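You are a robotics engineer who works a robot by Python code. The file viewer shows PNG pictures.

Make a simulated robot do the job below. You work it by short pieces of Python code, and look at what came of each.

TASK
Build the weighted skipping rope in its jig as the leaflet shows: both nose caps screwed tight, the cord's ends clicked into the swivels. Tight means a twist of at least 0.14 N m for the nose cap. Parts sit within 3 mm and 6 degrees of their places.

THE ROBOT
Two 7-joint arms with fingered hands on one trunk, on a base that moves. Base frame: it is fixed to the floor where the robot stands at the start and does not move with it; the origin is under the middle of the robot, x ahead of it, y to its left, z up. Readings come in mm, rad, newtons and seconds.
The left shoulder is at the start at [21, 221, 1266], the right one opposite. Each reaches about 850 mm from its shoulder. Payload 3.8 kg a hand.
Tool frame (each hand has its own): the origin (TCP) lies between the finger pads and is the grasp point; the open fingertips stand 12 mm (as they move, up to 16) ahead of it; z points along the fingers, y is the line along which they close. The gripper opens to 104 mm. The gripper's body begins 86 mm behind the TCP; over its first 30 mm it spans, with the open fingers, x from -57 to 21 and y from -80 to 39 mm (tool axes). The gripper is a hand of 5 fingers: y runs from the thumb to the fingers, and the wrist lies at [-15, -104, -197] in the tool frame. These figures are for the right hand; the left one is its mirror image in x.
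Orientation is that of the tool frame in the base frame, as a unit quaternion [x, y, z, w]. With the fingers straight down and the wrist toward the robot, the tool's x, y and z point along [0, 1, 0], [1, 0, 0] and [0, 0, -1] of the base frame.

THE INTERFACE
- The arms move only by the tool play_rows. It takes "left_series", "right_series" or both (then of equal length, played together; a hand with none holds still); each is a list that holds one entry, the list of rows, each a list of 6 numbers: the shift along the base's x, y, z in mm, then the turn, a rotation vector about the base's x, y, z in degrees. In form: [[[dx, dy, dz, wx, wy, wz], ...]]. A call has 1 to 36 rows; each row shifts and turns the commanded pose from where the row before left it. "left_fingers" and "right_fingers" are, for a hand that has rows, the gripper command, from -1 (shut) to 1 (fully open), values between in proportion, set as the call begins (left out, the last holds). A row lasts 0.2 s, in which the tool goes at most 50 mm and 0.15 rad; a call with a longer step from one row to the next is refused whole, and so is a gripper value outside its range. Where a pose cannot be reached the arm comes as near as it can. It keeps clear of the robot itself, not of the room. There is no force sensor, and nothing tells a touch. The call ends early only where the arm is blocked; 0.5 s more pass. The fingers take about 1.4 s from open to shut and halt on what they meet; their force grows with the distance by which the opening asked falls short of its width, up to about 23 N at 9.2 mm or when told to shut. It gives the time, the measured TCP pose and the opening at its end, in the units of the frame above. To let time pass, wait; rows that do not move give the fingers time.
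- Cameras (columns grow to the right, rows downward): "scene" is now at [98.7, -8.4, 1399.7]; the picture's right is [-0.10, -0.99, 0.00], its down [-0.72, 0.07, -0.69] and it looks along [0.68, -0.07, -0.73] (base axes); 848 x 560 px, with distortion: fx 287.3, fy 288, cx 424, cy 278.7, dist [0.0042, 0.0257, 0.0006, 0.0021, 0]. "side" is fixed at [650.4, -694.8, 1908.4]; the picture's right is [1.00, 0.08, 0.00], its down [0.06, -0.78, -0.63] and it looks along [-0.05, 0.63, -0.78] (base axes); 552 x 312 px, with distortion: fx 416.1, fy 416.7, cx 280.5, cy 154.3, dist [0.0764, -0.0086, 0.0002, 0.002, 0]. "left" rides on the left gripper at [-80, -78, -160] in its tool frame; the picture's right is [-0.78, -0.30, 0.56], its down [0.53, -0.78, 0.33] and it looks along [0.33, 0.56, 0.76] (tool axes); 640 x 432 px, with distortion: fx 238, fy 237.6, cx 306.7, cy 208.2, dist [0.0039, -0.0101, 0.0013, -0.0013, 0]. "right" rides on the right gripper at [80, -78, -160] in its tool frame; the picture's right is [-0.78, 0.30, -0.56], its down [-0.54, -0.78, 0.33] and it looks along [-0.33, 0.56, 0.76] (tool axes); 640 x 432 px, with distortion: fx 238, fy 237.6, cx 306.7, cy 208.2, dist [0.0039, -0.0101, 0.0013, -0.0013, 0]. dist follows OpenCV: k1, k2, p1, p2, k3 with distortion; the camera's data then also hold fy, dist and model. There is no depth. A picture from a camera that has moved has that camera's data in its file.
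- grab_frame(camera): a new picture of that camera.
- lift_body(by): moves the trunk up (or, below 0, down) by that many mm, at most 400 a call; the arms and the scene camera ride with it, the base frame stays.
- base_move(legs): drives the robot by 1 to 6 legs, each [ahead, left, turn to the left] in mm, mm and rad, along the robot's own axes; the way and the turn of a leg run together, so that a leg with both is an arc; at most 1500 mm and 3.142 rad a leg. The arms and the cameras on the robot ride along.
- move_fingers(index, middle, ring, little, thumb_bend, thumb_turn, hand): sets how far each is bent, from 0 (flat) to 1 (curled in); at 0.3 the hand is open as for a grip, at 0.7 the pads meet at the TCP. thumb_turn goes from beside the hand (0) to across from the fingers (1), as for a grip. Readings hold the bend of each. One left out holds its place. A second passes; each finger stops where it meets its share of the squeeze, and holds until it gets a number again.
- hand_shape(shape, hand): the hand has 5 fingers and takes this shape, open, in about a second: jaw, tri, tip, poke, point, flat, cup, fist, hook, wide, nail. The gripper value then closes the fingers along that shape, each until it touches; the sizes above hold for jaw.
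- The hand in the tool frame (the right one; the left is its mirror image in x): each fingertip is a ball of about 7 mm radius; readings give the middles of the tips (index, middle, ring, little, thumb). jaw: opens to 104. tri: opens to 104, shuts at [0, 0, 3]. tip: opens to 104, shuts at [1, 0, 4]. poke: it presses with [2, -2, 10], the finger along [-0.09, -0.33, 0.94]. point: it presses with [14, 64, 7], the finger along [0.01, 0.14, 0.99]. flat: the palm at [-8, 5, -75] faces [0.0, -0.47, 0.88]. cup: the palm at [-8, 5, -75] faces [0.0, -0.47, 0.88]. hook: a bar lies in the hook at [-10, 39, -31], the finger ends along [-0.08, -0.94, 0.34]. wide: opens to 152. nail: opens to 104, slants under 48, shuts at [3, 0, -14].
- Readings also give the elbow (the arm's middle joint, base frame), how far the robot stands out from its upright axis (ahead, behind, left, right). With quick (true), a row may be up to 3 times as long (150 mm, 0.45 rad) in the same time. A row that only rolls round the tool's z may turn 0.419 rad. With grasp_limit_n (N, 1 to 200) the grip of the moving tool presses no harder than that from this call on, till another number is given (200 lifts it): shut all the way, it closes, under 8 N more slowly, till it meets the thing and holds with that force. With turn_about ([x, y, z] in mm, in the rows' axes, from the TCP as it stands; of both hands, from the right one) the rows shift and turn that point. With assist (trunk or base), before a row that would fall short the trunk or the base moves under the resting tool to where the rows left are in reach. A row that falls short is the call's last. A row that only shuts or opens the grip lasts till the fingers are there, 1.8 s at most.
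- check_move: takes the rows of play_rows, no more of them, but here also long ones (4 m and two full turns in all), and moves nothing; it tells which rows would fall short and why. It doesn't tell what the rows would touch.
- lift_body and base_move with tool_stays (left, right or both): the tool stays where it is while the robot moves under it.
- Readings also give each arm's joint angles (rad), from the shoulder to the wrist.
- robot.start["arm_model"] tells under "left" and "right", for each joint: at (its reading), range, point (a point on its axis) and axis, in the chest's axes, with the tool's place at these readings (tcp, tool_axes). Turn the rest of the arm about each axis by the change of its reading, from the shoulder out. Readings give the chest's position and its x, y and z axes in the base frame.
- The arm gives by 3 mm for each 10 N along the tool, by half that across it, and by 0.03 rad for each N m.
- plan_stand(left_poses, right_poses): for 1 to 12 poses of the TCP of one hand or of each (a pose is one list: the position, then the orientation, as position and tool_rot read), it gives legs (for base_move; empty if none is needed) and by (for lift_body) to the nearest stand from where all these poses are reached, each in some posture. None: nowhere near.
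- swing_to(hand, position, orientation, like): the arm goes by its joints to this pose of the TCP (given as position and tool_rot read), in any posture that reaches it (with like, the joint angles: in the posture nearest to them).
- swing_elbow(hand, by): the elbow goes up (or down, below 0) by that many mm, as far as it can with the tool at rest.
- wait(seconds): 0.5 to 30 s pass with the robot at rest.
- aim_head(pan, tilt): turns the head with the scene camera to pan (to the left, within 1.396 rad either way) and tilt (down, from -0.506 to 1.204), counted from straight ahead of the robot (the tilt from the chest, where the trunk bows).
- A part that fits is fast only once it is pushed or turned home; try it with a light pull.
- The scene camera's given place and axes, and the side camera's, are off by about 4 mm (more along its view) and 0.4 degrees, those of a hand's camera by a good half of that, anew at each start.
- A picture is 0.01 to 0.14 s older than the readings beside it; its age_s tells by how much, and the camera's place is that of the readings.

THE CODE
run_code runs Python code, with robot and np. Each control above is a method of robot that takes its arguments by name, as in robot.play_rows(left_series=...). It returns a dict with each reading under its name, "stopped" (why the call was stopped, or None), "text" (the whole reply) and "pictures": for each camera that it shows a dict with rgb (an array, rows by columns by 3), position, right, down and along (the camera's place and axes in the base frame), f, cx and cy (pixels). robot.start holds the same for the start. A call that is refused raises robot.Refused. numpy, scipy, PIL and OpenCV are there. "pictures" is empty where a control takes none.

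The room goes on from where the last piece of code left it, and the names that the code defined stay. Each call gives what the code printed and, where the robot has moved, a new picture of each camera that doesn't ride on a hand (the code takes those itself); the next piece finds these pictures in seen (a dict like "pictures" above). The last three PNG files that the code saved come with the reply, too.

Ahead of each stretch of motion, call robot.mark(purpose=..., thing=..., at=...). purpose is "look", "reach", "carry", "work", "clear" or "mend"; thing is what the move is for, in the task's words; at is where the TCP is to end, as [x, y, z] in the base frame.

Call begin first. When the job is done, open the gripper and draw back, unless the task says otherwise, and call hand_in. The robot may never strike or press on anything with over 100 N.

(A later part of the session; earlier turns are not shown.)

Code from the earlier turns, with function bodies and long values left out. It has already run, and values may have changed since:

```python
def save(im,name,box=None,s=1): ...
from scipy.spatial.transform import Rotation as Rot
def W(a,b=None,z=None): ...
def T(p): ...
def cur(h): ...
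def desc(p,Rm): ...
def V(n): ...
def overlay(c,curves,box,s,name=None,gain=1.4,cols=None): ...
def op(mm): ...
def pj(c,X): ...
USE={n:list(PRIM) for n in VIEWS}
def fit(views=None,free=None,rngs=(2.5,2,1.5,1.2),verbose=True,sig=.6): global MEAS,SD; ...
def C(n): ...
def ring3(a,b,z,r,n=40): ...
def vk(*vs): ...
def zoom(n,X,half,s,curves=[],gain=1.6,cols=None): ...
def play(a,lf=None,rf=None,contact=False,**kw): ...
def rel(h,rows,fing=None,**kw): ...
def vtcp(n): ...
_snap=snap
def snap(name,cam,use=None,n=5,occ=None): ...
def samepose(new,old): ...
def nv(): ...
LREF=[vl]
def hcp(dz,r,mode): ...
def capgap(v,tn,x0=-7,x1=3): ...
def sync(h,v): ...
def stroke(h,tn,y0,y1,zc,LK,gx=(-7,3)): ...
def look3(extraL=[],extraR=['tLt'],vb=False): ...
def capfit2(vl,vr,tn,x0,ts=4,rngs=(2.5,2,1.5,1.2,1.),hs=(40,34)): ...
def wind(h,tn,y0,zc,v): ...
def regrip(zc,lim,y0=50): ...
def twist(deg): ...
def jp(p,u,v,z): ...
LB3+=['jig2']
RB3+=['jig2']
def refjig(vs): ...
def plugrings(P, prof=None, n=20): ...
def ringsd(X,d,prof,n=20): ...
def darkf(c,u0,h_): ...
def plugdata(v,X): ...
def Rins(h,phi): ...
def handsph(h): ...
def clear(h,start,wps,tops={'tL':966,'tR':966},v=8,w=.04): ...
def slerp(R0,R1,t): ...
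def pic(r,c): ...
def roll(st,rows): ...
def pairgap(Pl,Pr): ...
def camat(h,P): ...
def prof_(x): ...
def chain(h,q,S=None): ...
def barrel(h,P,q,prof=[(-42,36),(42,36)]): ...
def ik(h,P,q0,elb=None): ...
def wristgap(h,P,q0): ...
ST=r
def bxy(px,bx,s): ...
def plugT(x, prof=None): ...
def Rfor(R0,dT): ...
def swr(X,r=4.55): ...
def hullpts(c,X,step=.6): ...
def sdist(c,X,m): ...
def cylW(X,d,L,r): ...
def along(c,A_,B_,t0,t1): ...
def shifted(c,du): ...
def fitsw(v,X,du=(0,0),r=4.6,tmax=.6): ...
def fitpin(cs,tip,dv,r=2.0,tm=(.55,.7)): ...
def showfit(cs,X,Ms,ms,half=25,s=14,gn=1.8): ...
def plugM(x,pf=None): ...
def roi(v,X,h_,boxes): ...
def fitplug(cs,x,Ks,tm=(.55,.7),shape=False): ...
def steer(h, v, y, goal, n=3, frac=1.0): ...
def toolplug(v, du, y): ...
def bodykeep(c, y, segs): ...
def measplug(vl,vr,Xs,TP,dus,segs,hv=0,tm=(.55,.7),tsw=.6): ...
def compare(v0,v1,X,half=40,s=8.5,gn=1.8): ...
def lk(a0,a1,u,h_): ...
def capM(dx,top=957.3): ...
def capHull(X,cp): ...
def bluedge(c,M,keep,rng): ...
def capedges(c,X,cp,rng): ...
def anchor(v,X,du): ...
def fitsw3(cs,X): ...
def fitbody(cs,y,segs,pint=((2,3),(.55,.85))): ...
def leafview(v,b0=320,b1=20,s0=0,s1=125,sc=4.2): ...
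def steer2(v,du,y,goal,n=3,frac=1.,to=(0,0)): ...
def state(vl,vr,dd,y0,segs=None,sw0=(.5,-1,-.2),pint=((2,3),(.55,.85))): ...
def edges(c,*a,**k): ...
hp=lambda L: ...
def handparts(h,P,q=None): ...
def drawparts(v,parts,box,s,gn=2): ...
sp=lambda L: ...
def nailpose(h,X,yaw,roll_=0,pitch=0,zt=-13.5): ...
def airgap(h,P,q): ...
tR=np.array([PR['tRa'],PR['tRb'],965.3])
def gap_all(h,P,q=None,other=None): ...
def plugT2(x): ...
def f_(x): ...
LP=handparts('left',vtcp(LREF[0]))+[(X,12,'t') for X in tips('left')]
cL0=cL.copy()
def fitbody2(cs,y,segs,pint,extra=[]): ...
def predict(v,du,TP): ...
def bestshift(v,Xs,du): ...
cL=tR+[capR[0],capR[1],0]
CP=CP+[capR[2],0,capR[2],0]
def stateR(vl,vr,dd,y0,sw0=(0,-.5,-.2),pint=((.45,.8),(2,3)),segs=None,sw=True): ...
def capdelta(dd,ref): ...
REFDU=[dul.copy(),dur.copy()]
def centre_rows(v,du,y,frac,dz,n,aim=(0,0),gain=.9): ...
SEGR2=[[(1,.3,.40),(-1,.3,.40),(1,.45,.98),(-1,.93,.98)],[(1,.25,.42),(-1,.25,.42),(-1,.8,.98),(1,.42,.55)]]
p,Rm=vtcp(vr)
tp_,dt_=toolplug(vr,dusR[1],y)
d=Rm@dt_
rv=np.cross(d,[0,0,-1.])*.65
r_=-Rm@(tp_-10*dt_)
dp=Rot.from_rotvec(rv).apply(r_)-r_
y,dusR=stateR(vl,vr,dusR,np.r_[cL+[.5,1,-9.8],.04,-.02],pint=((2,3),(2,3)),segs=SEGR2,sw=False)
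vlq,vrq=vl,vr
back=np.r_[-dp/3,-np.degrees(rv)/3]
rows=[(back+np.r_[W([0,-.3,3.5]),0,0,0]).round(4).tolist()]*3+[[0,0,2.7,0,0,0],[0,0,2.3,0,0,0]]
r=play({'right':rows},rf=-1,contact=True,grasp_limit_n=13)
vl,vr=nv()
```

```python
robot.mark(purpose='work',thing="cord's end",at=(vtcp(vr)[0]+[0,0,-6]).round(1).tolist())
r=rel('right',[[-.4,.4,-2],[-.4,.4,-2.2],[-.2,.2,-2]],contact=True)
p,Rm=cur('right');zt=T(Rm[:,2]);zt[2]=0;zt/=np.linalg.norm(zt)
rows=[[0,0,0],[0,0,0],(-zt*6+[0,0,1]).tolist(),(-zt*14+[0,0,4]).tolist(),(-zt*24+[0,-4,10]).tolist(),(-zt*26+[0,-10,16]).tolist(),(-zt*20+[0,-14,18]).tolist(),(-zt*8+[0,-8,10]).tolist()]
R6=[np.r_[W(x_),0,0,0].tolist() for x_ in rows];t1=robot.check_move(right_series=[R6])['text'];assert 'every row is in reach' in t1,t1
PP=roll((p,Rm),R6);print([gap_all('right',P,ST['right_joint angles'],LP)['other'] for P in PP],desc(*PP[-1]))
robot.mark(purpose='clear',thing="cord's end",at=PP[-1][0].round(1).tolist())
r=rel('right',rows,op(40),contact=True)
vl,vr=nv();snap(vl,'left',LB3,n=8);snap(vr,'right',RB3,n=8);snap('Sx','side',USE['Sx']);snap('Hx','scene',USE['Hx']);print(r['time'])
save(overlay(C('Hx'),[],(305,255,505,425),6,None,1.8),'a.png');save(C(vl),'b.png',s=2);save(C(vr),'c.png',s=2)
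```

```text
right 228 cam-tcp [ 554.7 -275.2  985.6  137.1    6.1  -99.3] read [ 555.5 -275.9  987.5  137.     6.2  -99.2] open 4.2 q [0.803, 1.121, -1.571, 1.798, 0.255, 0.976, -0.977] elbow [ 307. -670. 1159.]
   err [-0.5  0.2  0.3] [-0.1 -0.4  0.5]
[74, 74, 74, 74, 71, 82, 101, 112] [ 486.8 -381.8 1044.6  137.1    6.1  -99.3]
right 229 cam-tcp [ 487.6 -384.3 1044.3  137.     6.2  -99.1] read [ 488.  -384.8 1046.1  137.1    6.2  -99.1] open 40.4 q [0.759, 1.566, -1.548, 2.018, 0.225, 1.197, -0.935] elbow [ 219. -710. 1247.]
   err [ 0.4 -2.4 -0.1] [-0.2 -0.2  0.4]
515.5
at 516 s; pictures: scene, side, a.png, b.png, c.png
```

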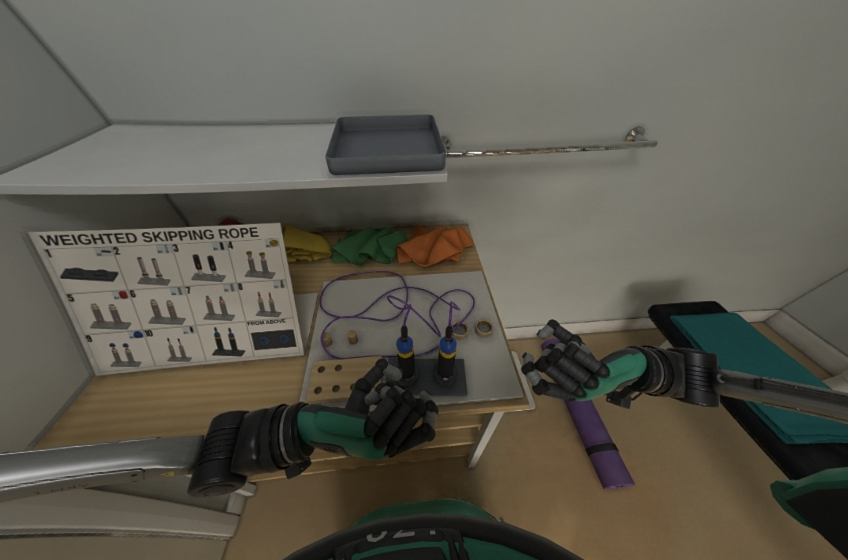

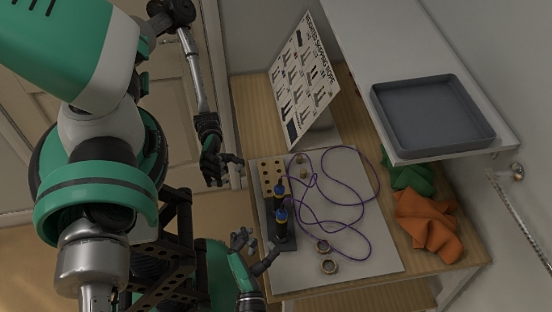

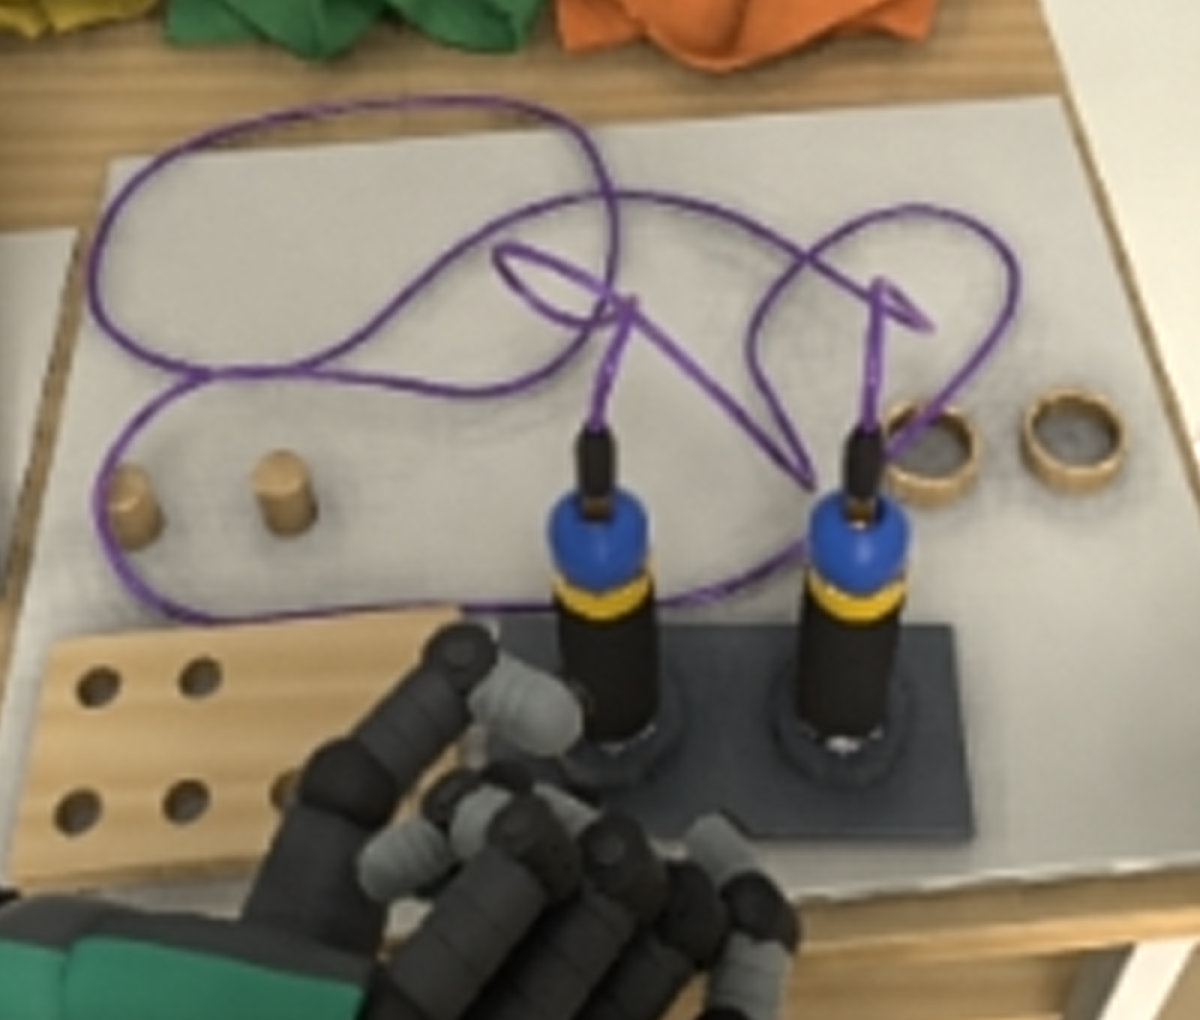

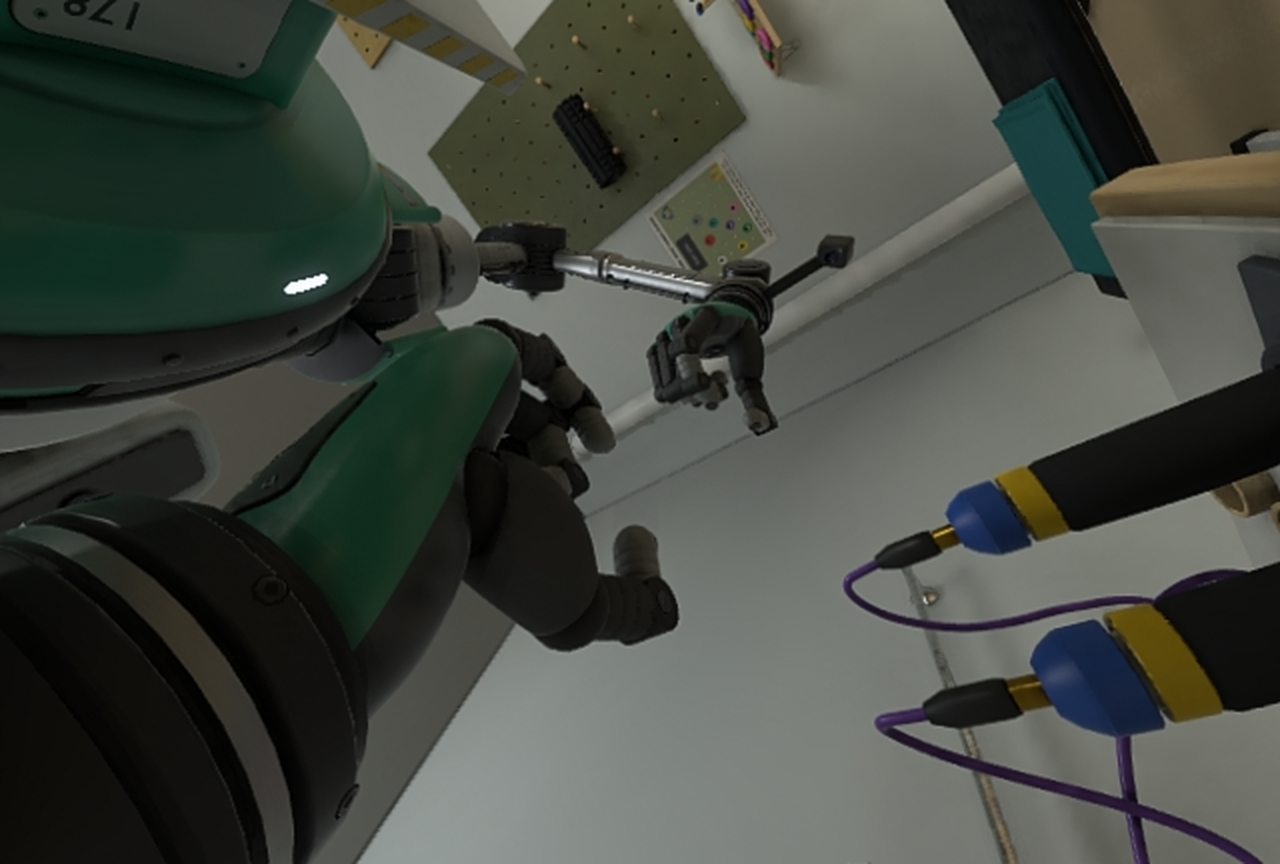

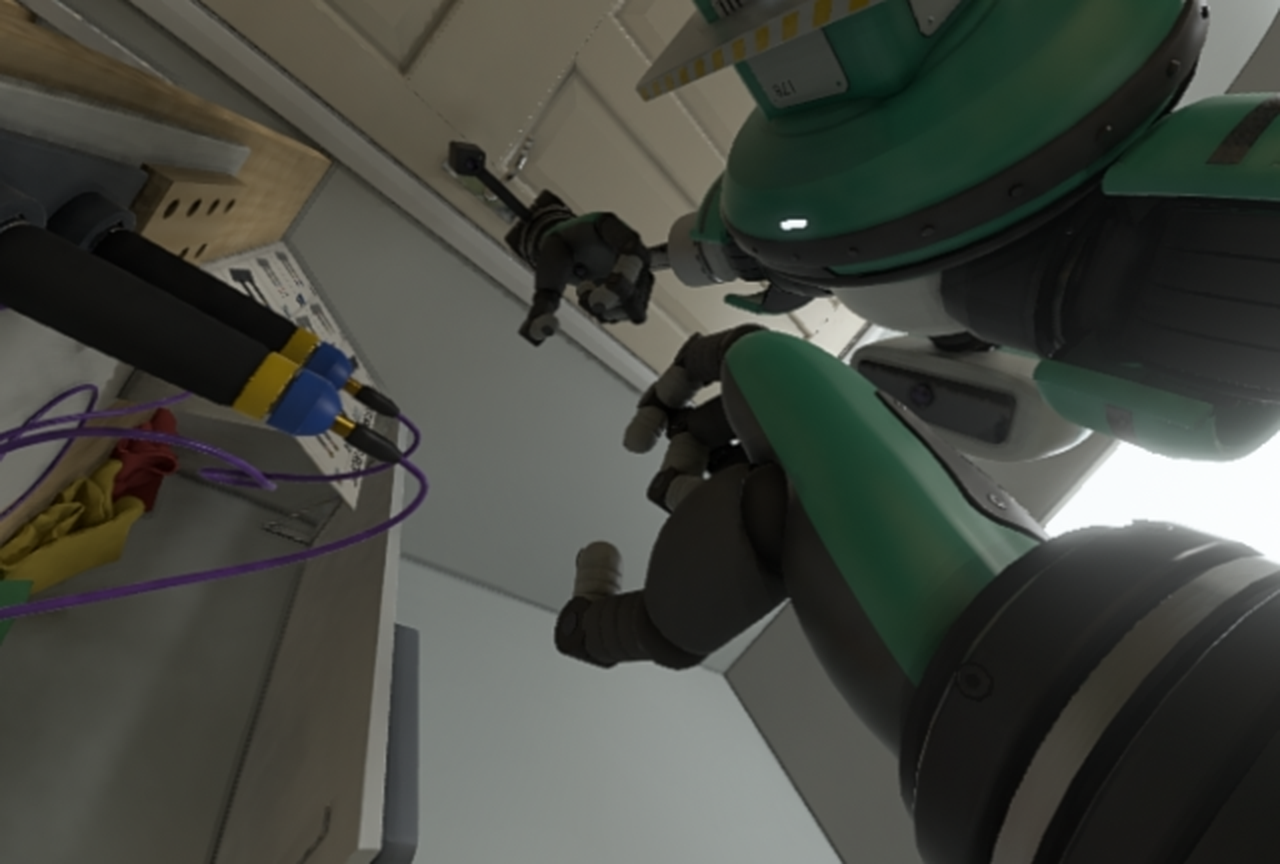

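```python
samepose(vl,LREF[0]);fit([vl,vr,'Sx','Hx'],free=vk(vl,vr,'Sx','Hx'),rngs=(2.5,2,1.5,1.2))
cR=cL.copy();ims=[]
for nme,X,dd in(('right',cR,[REFDU[0],[0,0]]),('left',cL0,[[1,1],[0,0]])):
    cL=X.copy();print(nme)
    A_=[anchor(v,cL,du) for v,du in zip((vl,vr),dd)];cs=[a_[0] for a_ in A_]
    sg=[[(1,.3,1.0),(-1,.3,1.0)]]*2
    y,ms=fitbody(cs,np.r_[cL+[1,-.6,-9.3],-.05,0.01],sg,((2,3),(2,3)))
    ims.append(showfit(cs,cL+[0,0,2],[plugM(y)[1],capHull(cL,CP)],ms,42,7.5,2.0))
save(np.vstack(ims),'a.png')
cyl=lambda X:[ring3(X[0],X[1],z_,r_,30) for z_,r_ in((831,14.6),(875,14.6),(920,15),(946.6,15.1))]
save(np.hstack([overlay(C('Hx'),cyl(cR)+cyl(cL0),(385,320,470,395),8,None,2.2),overlay(C(vl),cyl(cR)+cyl(cL0),(440,170,640,370),3,None,2.2)]),'b.png')
save(overlay(C(vr),cyl(cR)+cyl(cL0),(0,80,220,250),5,None,2.4),'c.png')
```

```text
L210 21 mad 0.08 [-0.   -0.32  0.13 -0.14 -0.06  0.28]
R210 45 mad 0.19 [ 0.03 -0.13 -0.05 -0.05  0.04 -0.11]
Sx 238 mad 0.16 [-0.06 -0.06  0.05  0.06 -0.02 -0.02]
Hx 245 mad 0.13 [-0.14  0.03  0.28 -0.03  0.04  0.09]

right
L210 anchor [1.35 0.95] 0.19 106
R210 anchor [0.31 0.67] 0.29 56
tip [ 1.35  0.61 -8.95] face [2.03 0.23 1.02] lean [-3.9  2.2] 0.22
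left
L210 anchor [0.82 0.72] 0.28 148
R210 anchor [5.67 3.75] 0.29 33
tip [ 2.07 -1.47 -9.55] face [ 2.   -1.28  0.45] lean [ 0.4 -1.1] 0.31
at 516 s; pictures: a.png, b.png, c.png
```

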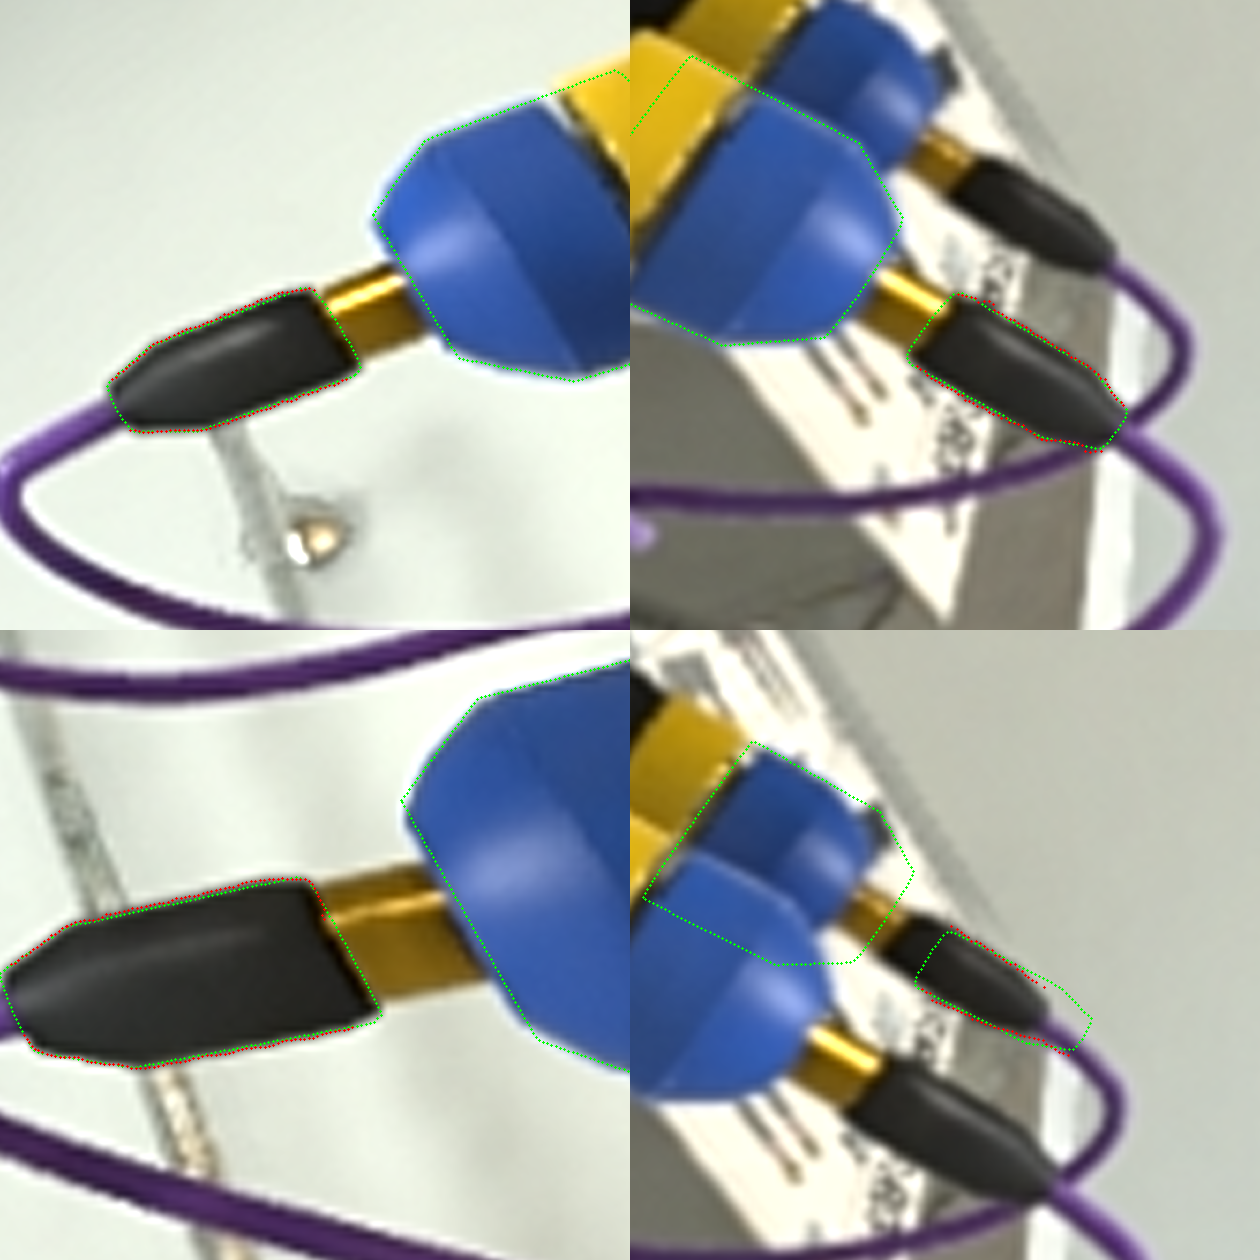

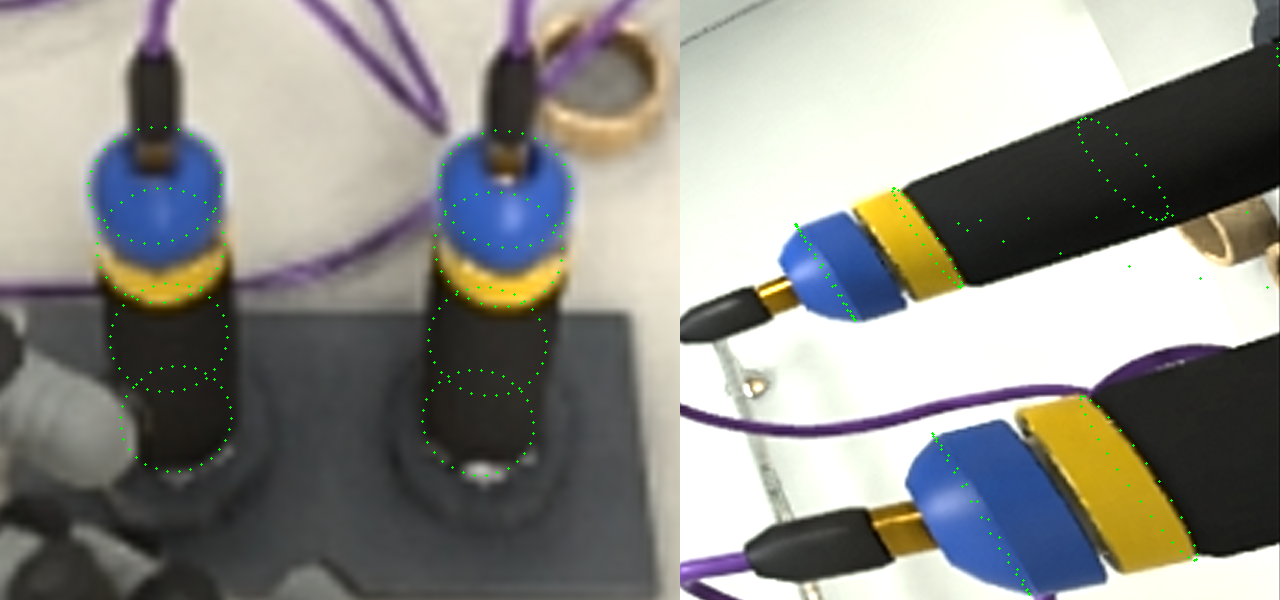

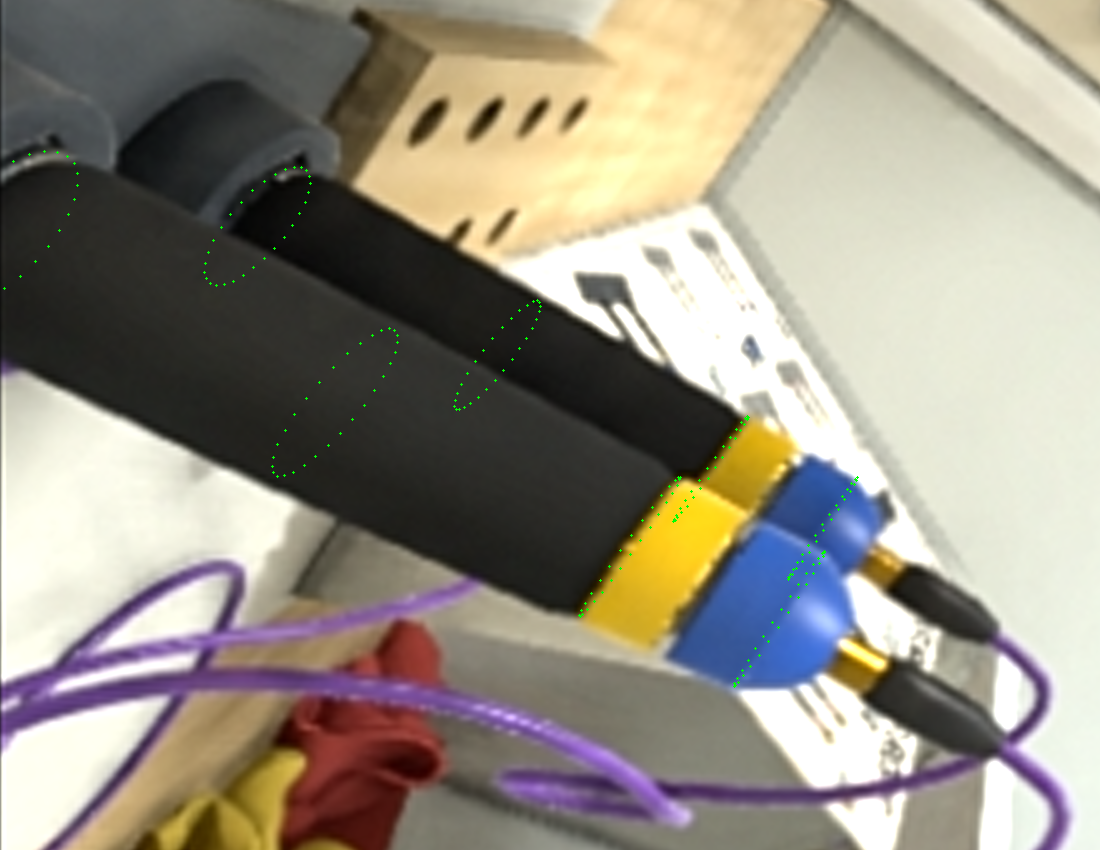

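```python
from PIL import Image
ims={}
for c in ["scene","left","right"]:
    r=robot.grab_frame(camera=c)
    im=r["pictures"][c]["rgb"]
    ims[c]=im
    I=Image.fromarray(np.asarray(im).astype(np.uint8))
    I=I.resize((I.width*2,I.height*2),Image.LANCZOS)
    I.save(f"final_{c}.png")
print(r["text"][:1500])
```

```text
taken
at 516 s; pictures: final_scene.png, final_left.png, final_right.png
```

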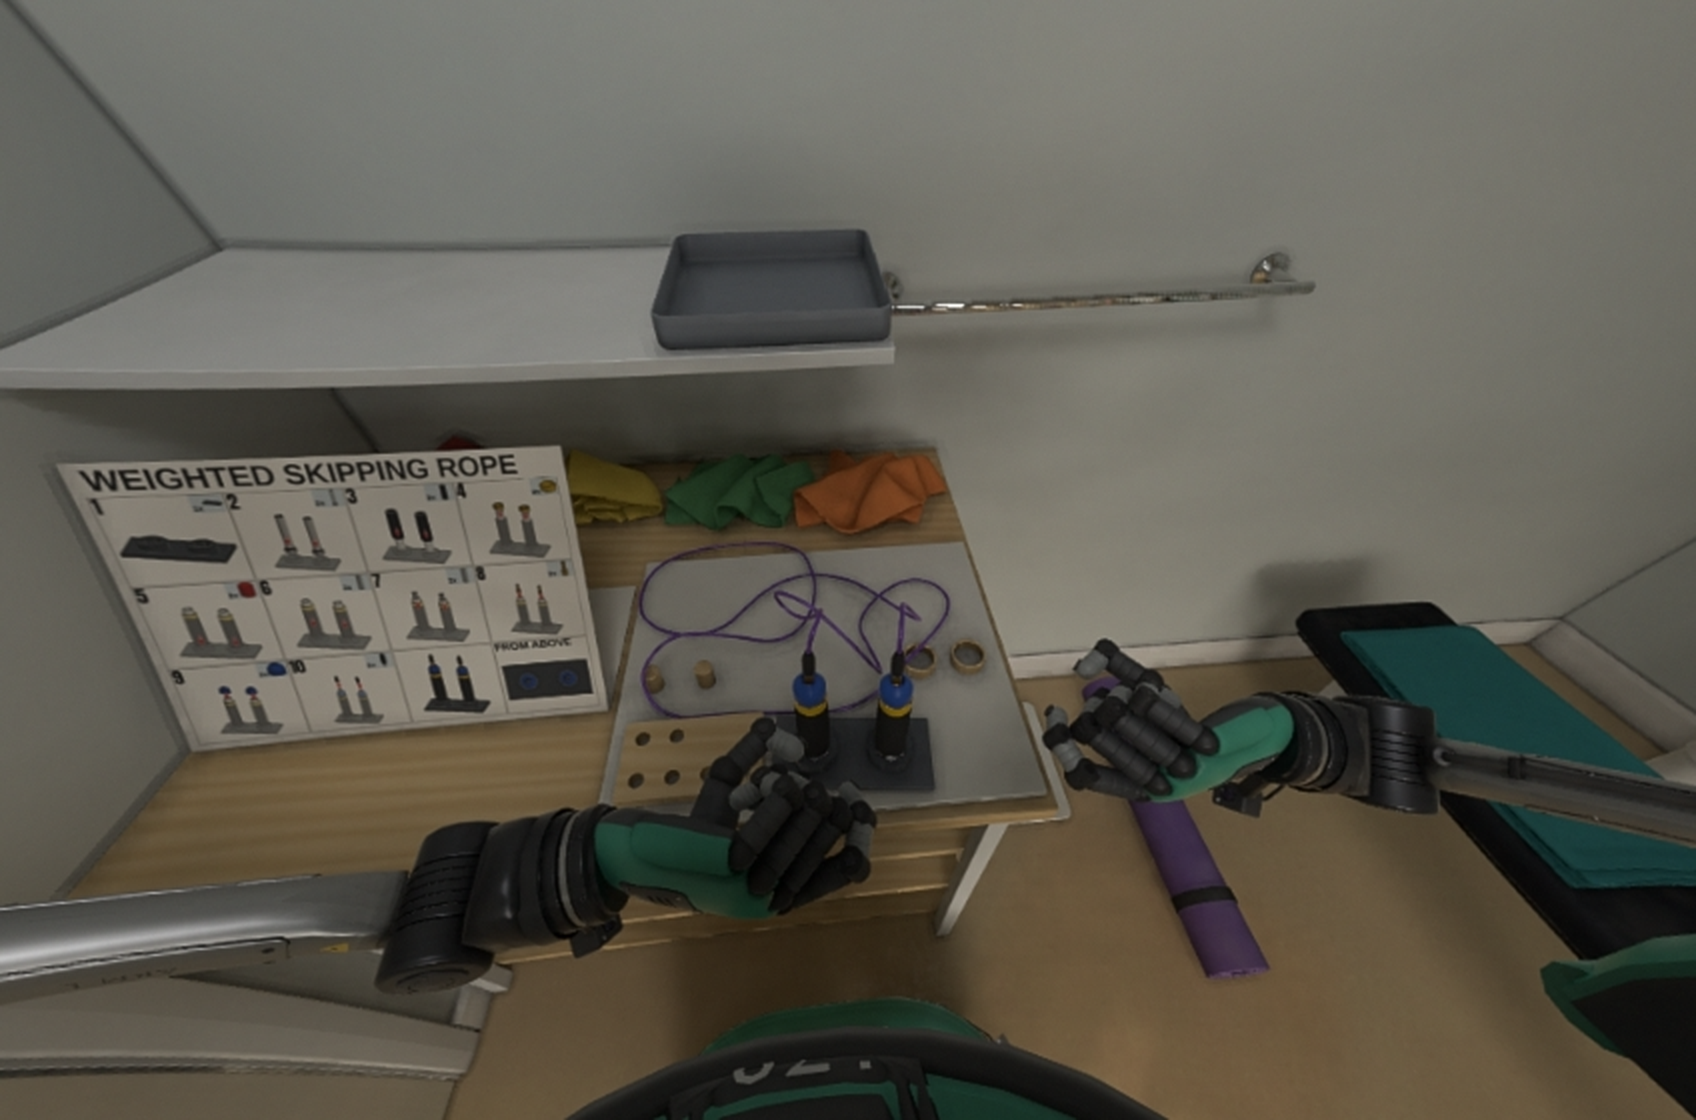

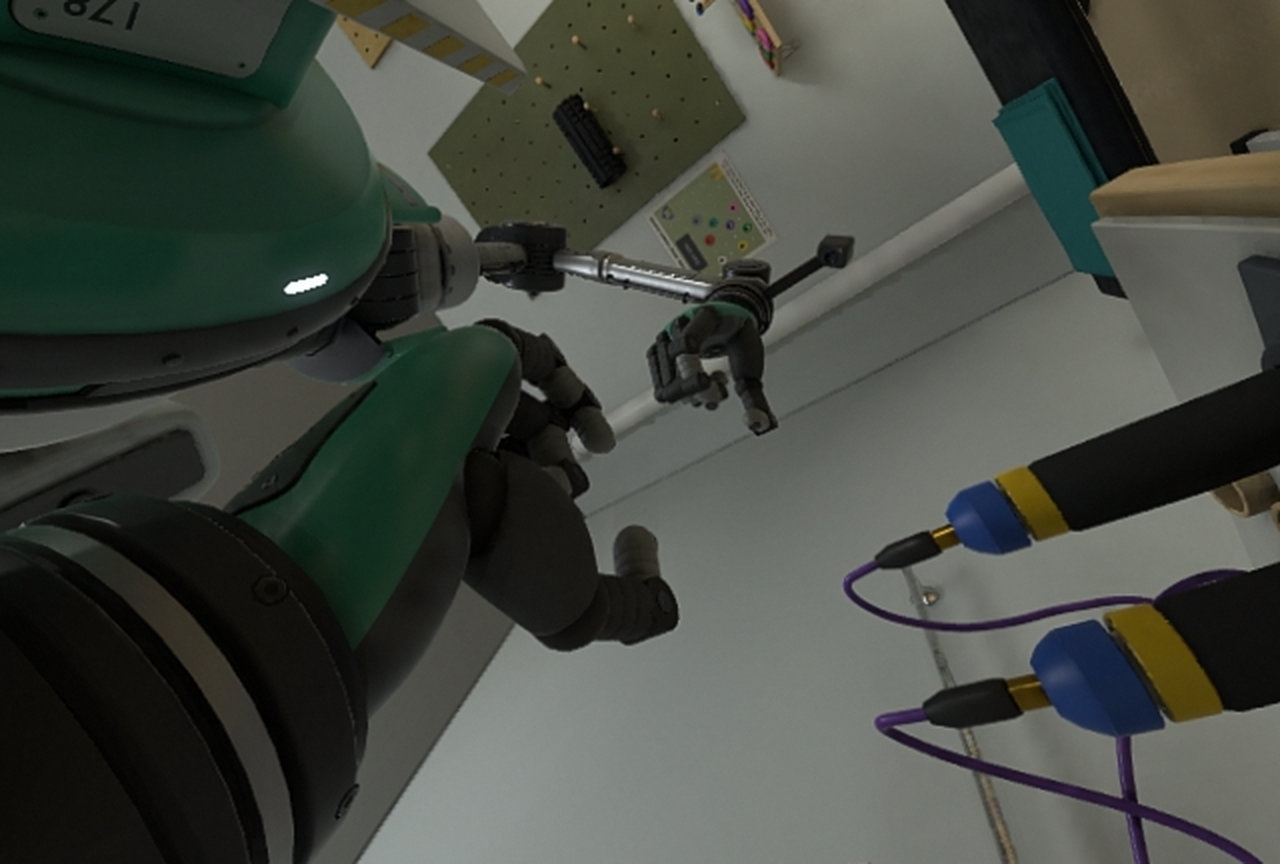

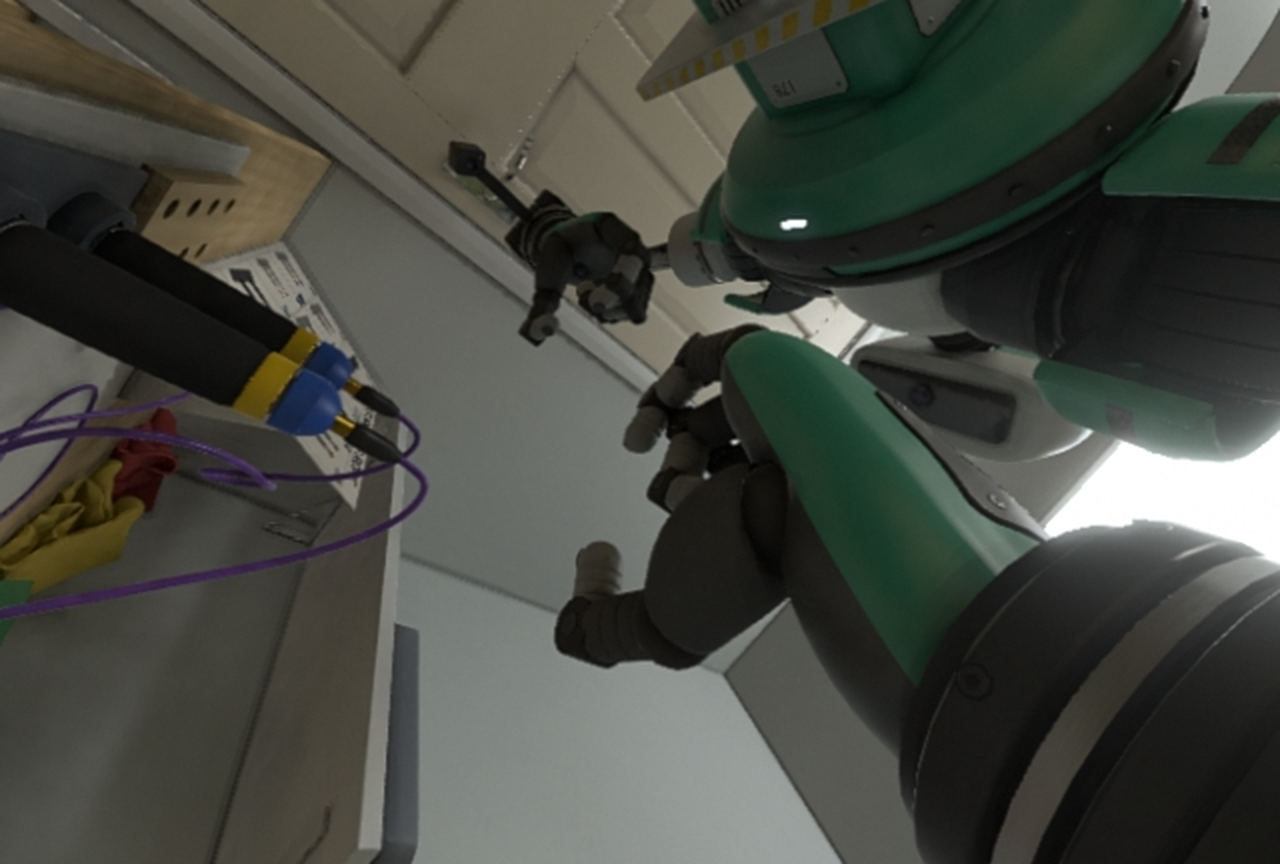

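Request:
hand_in()

```text
Handed in.
```

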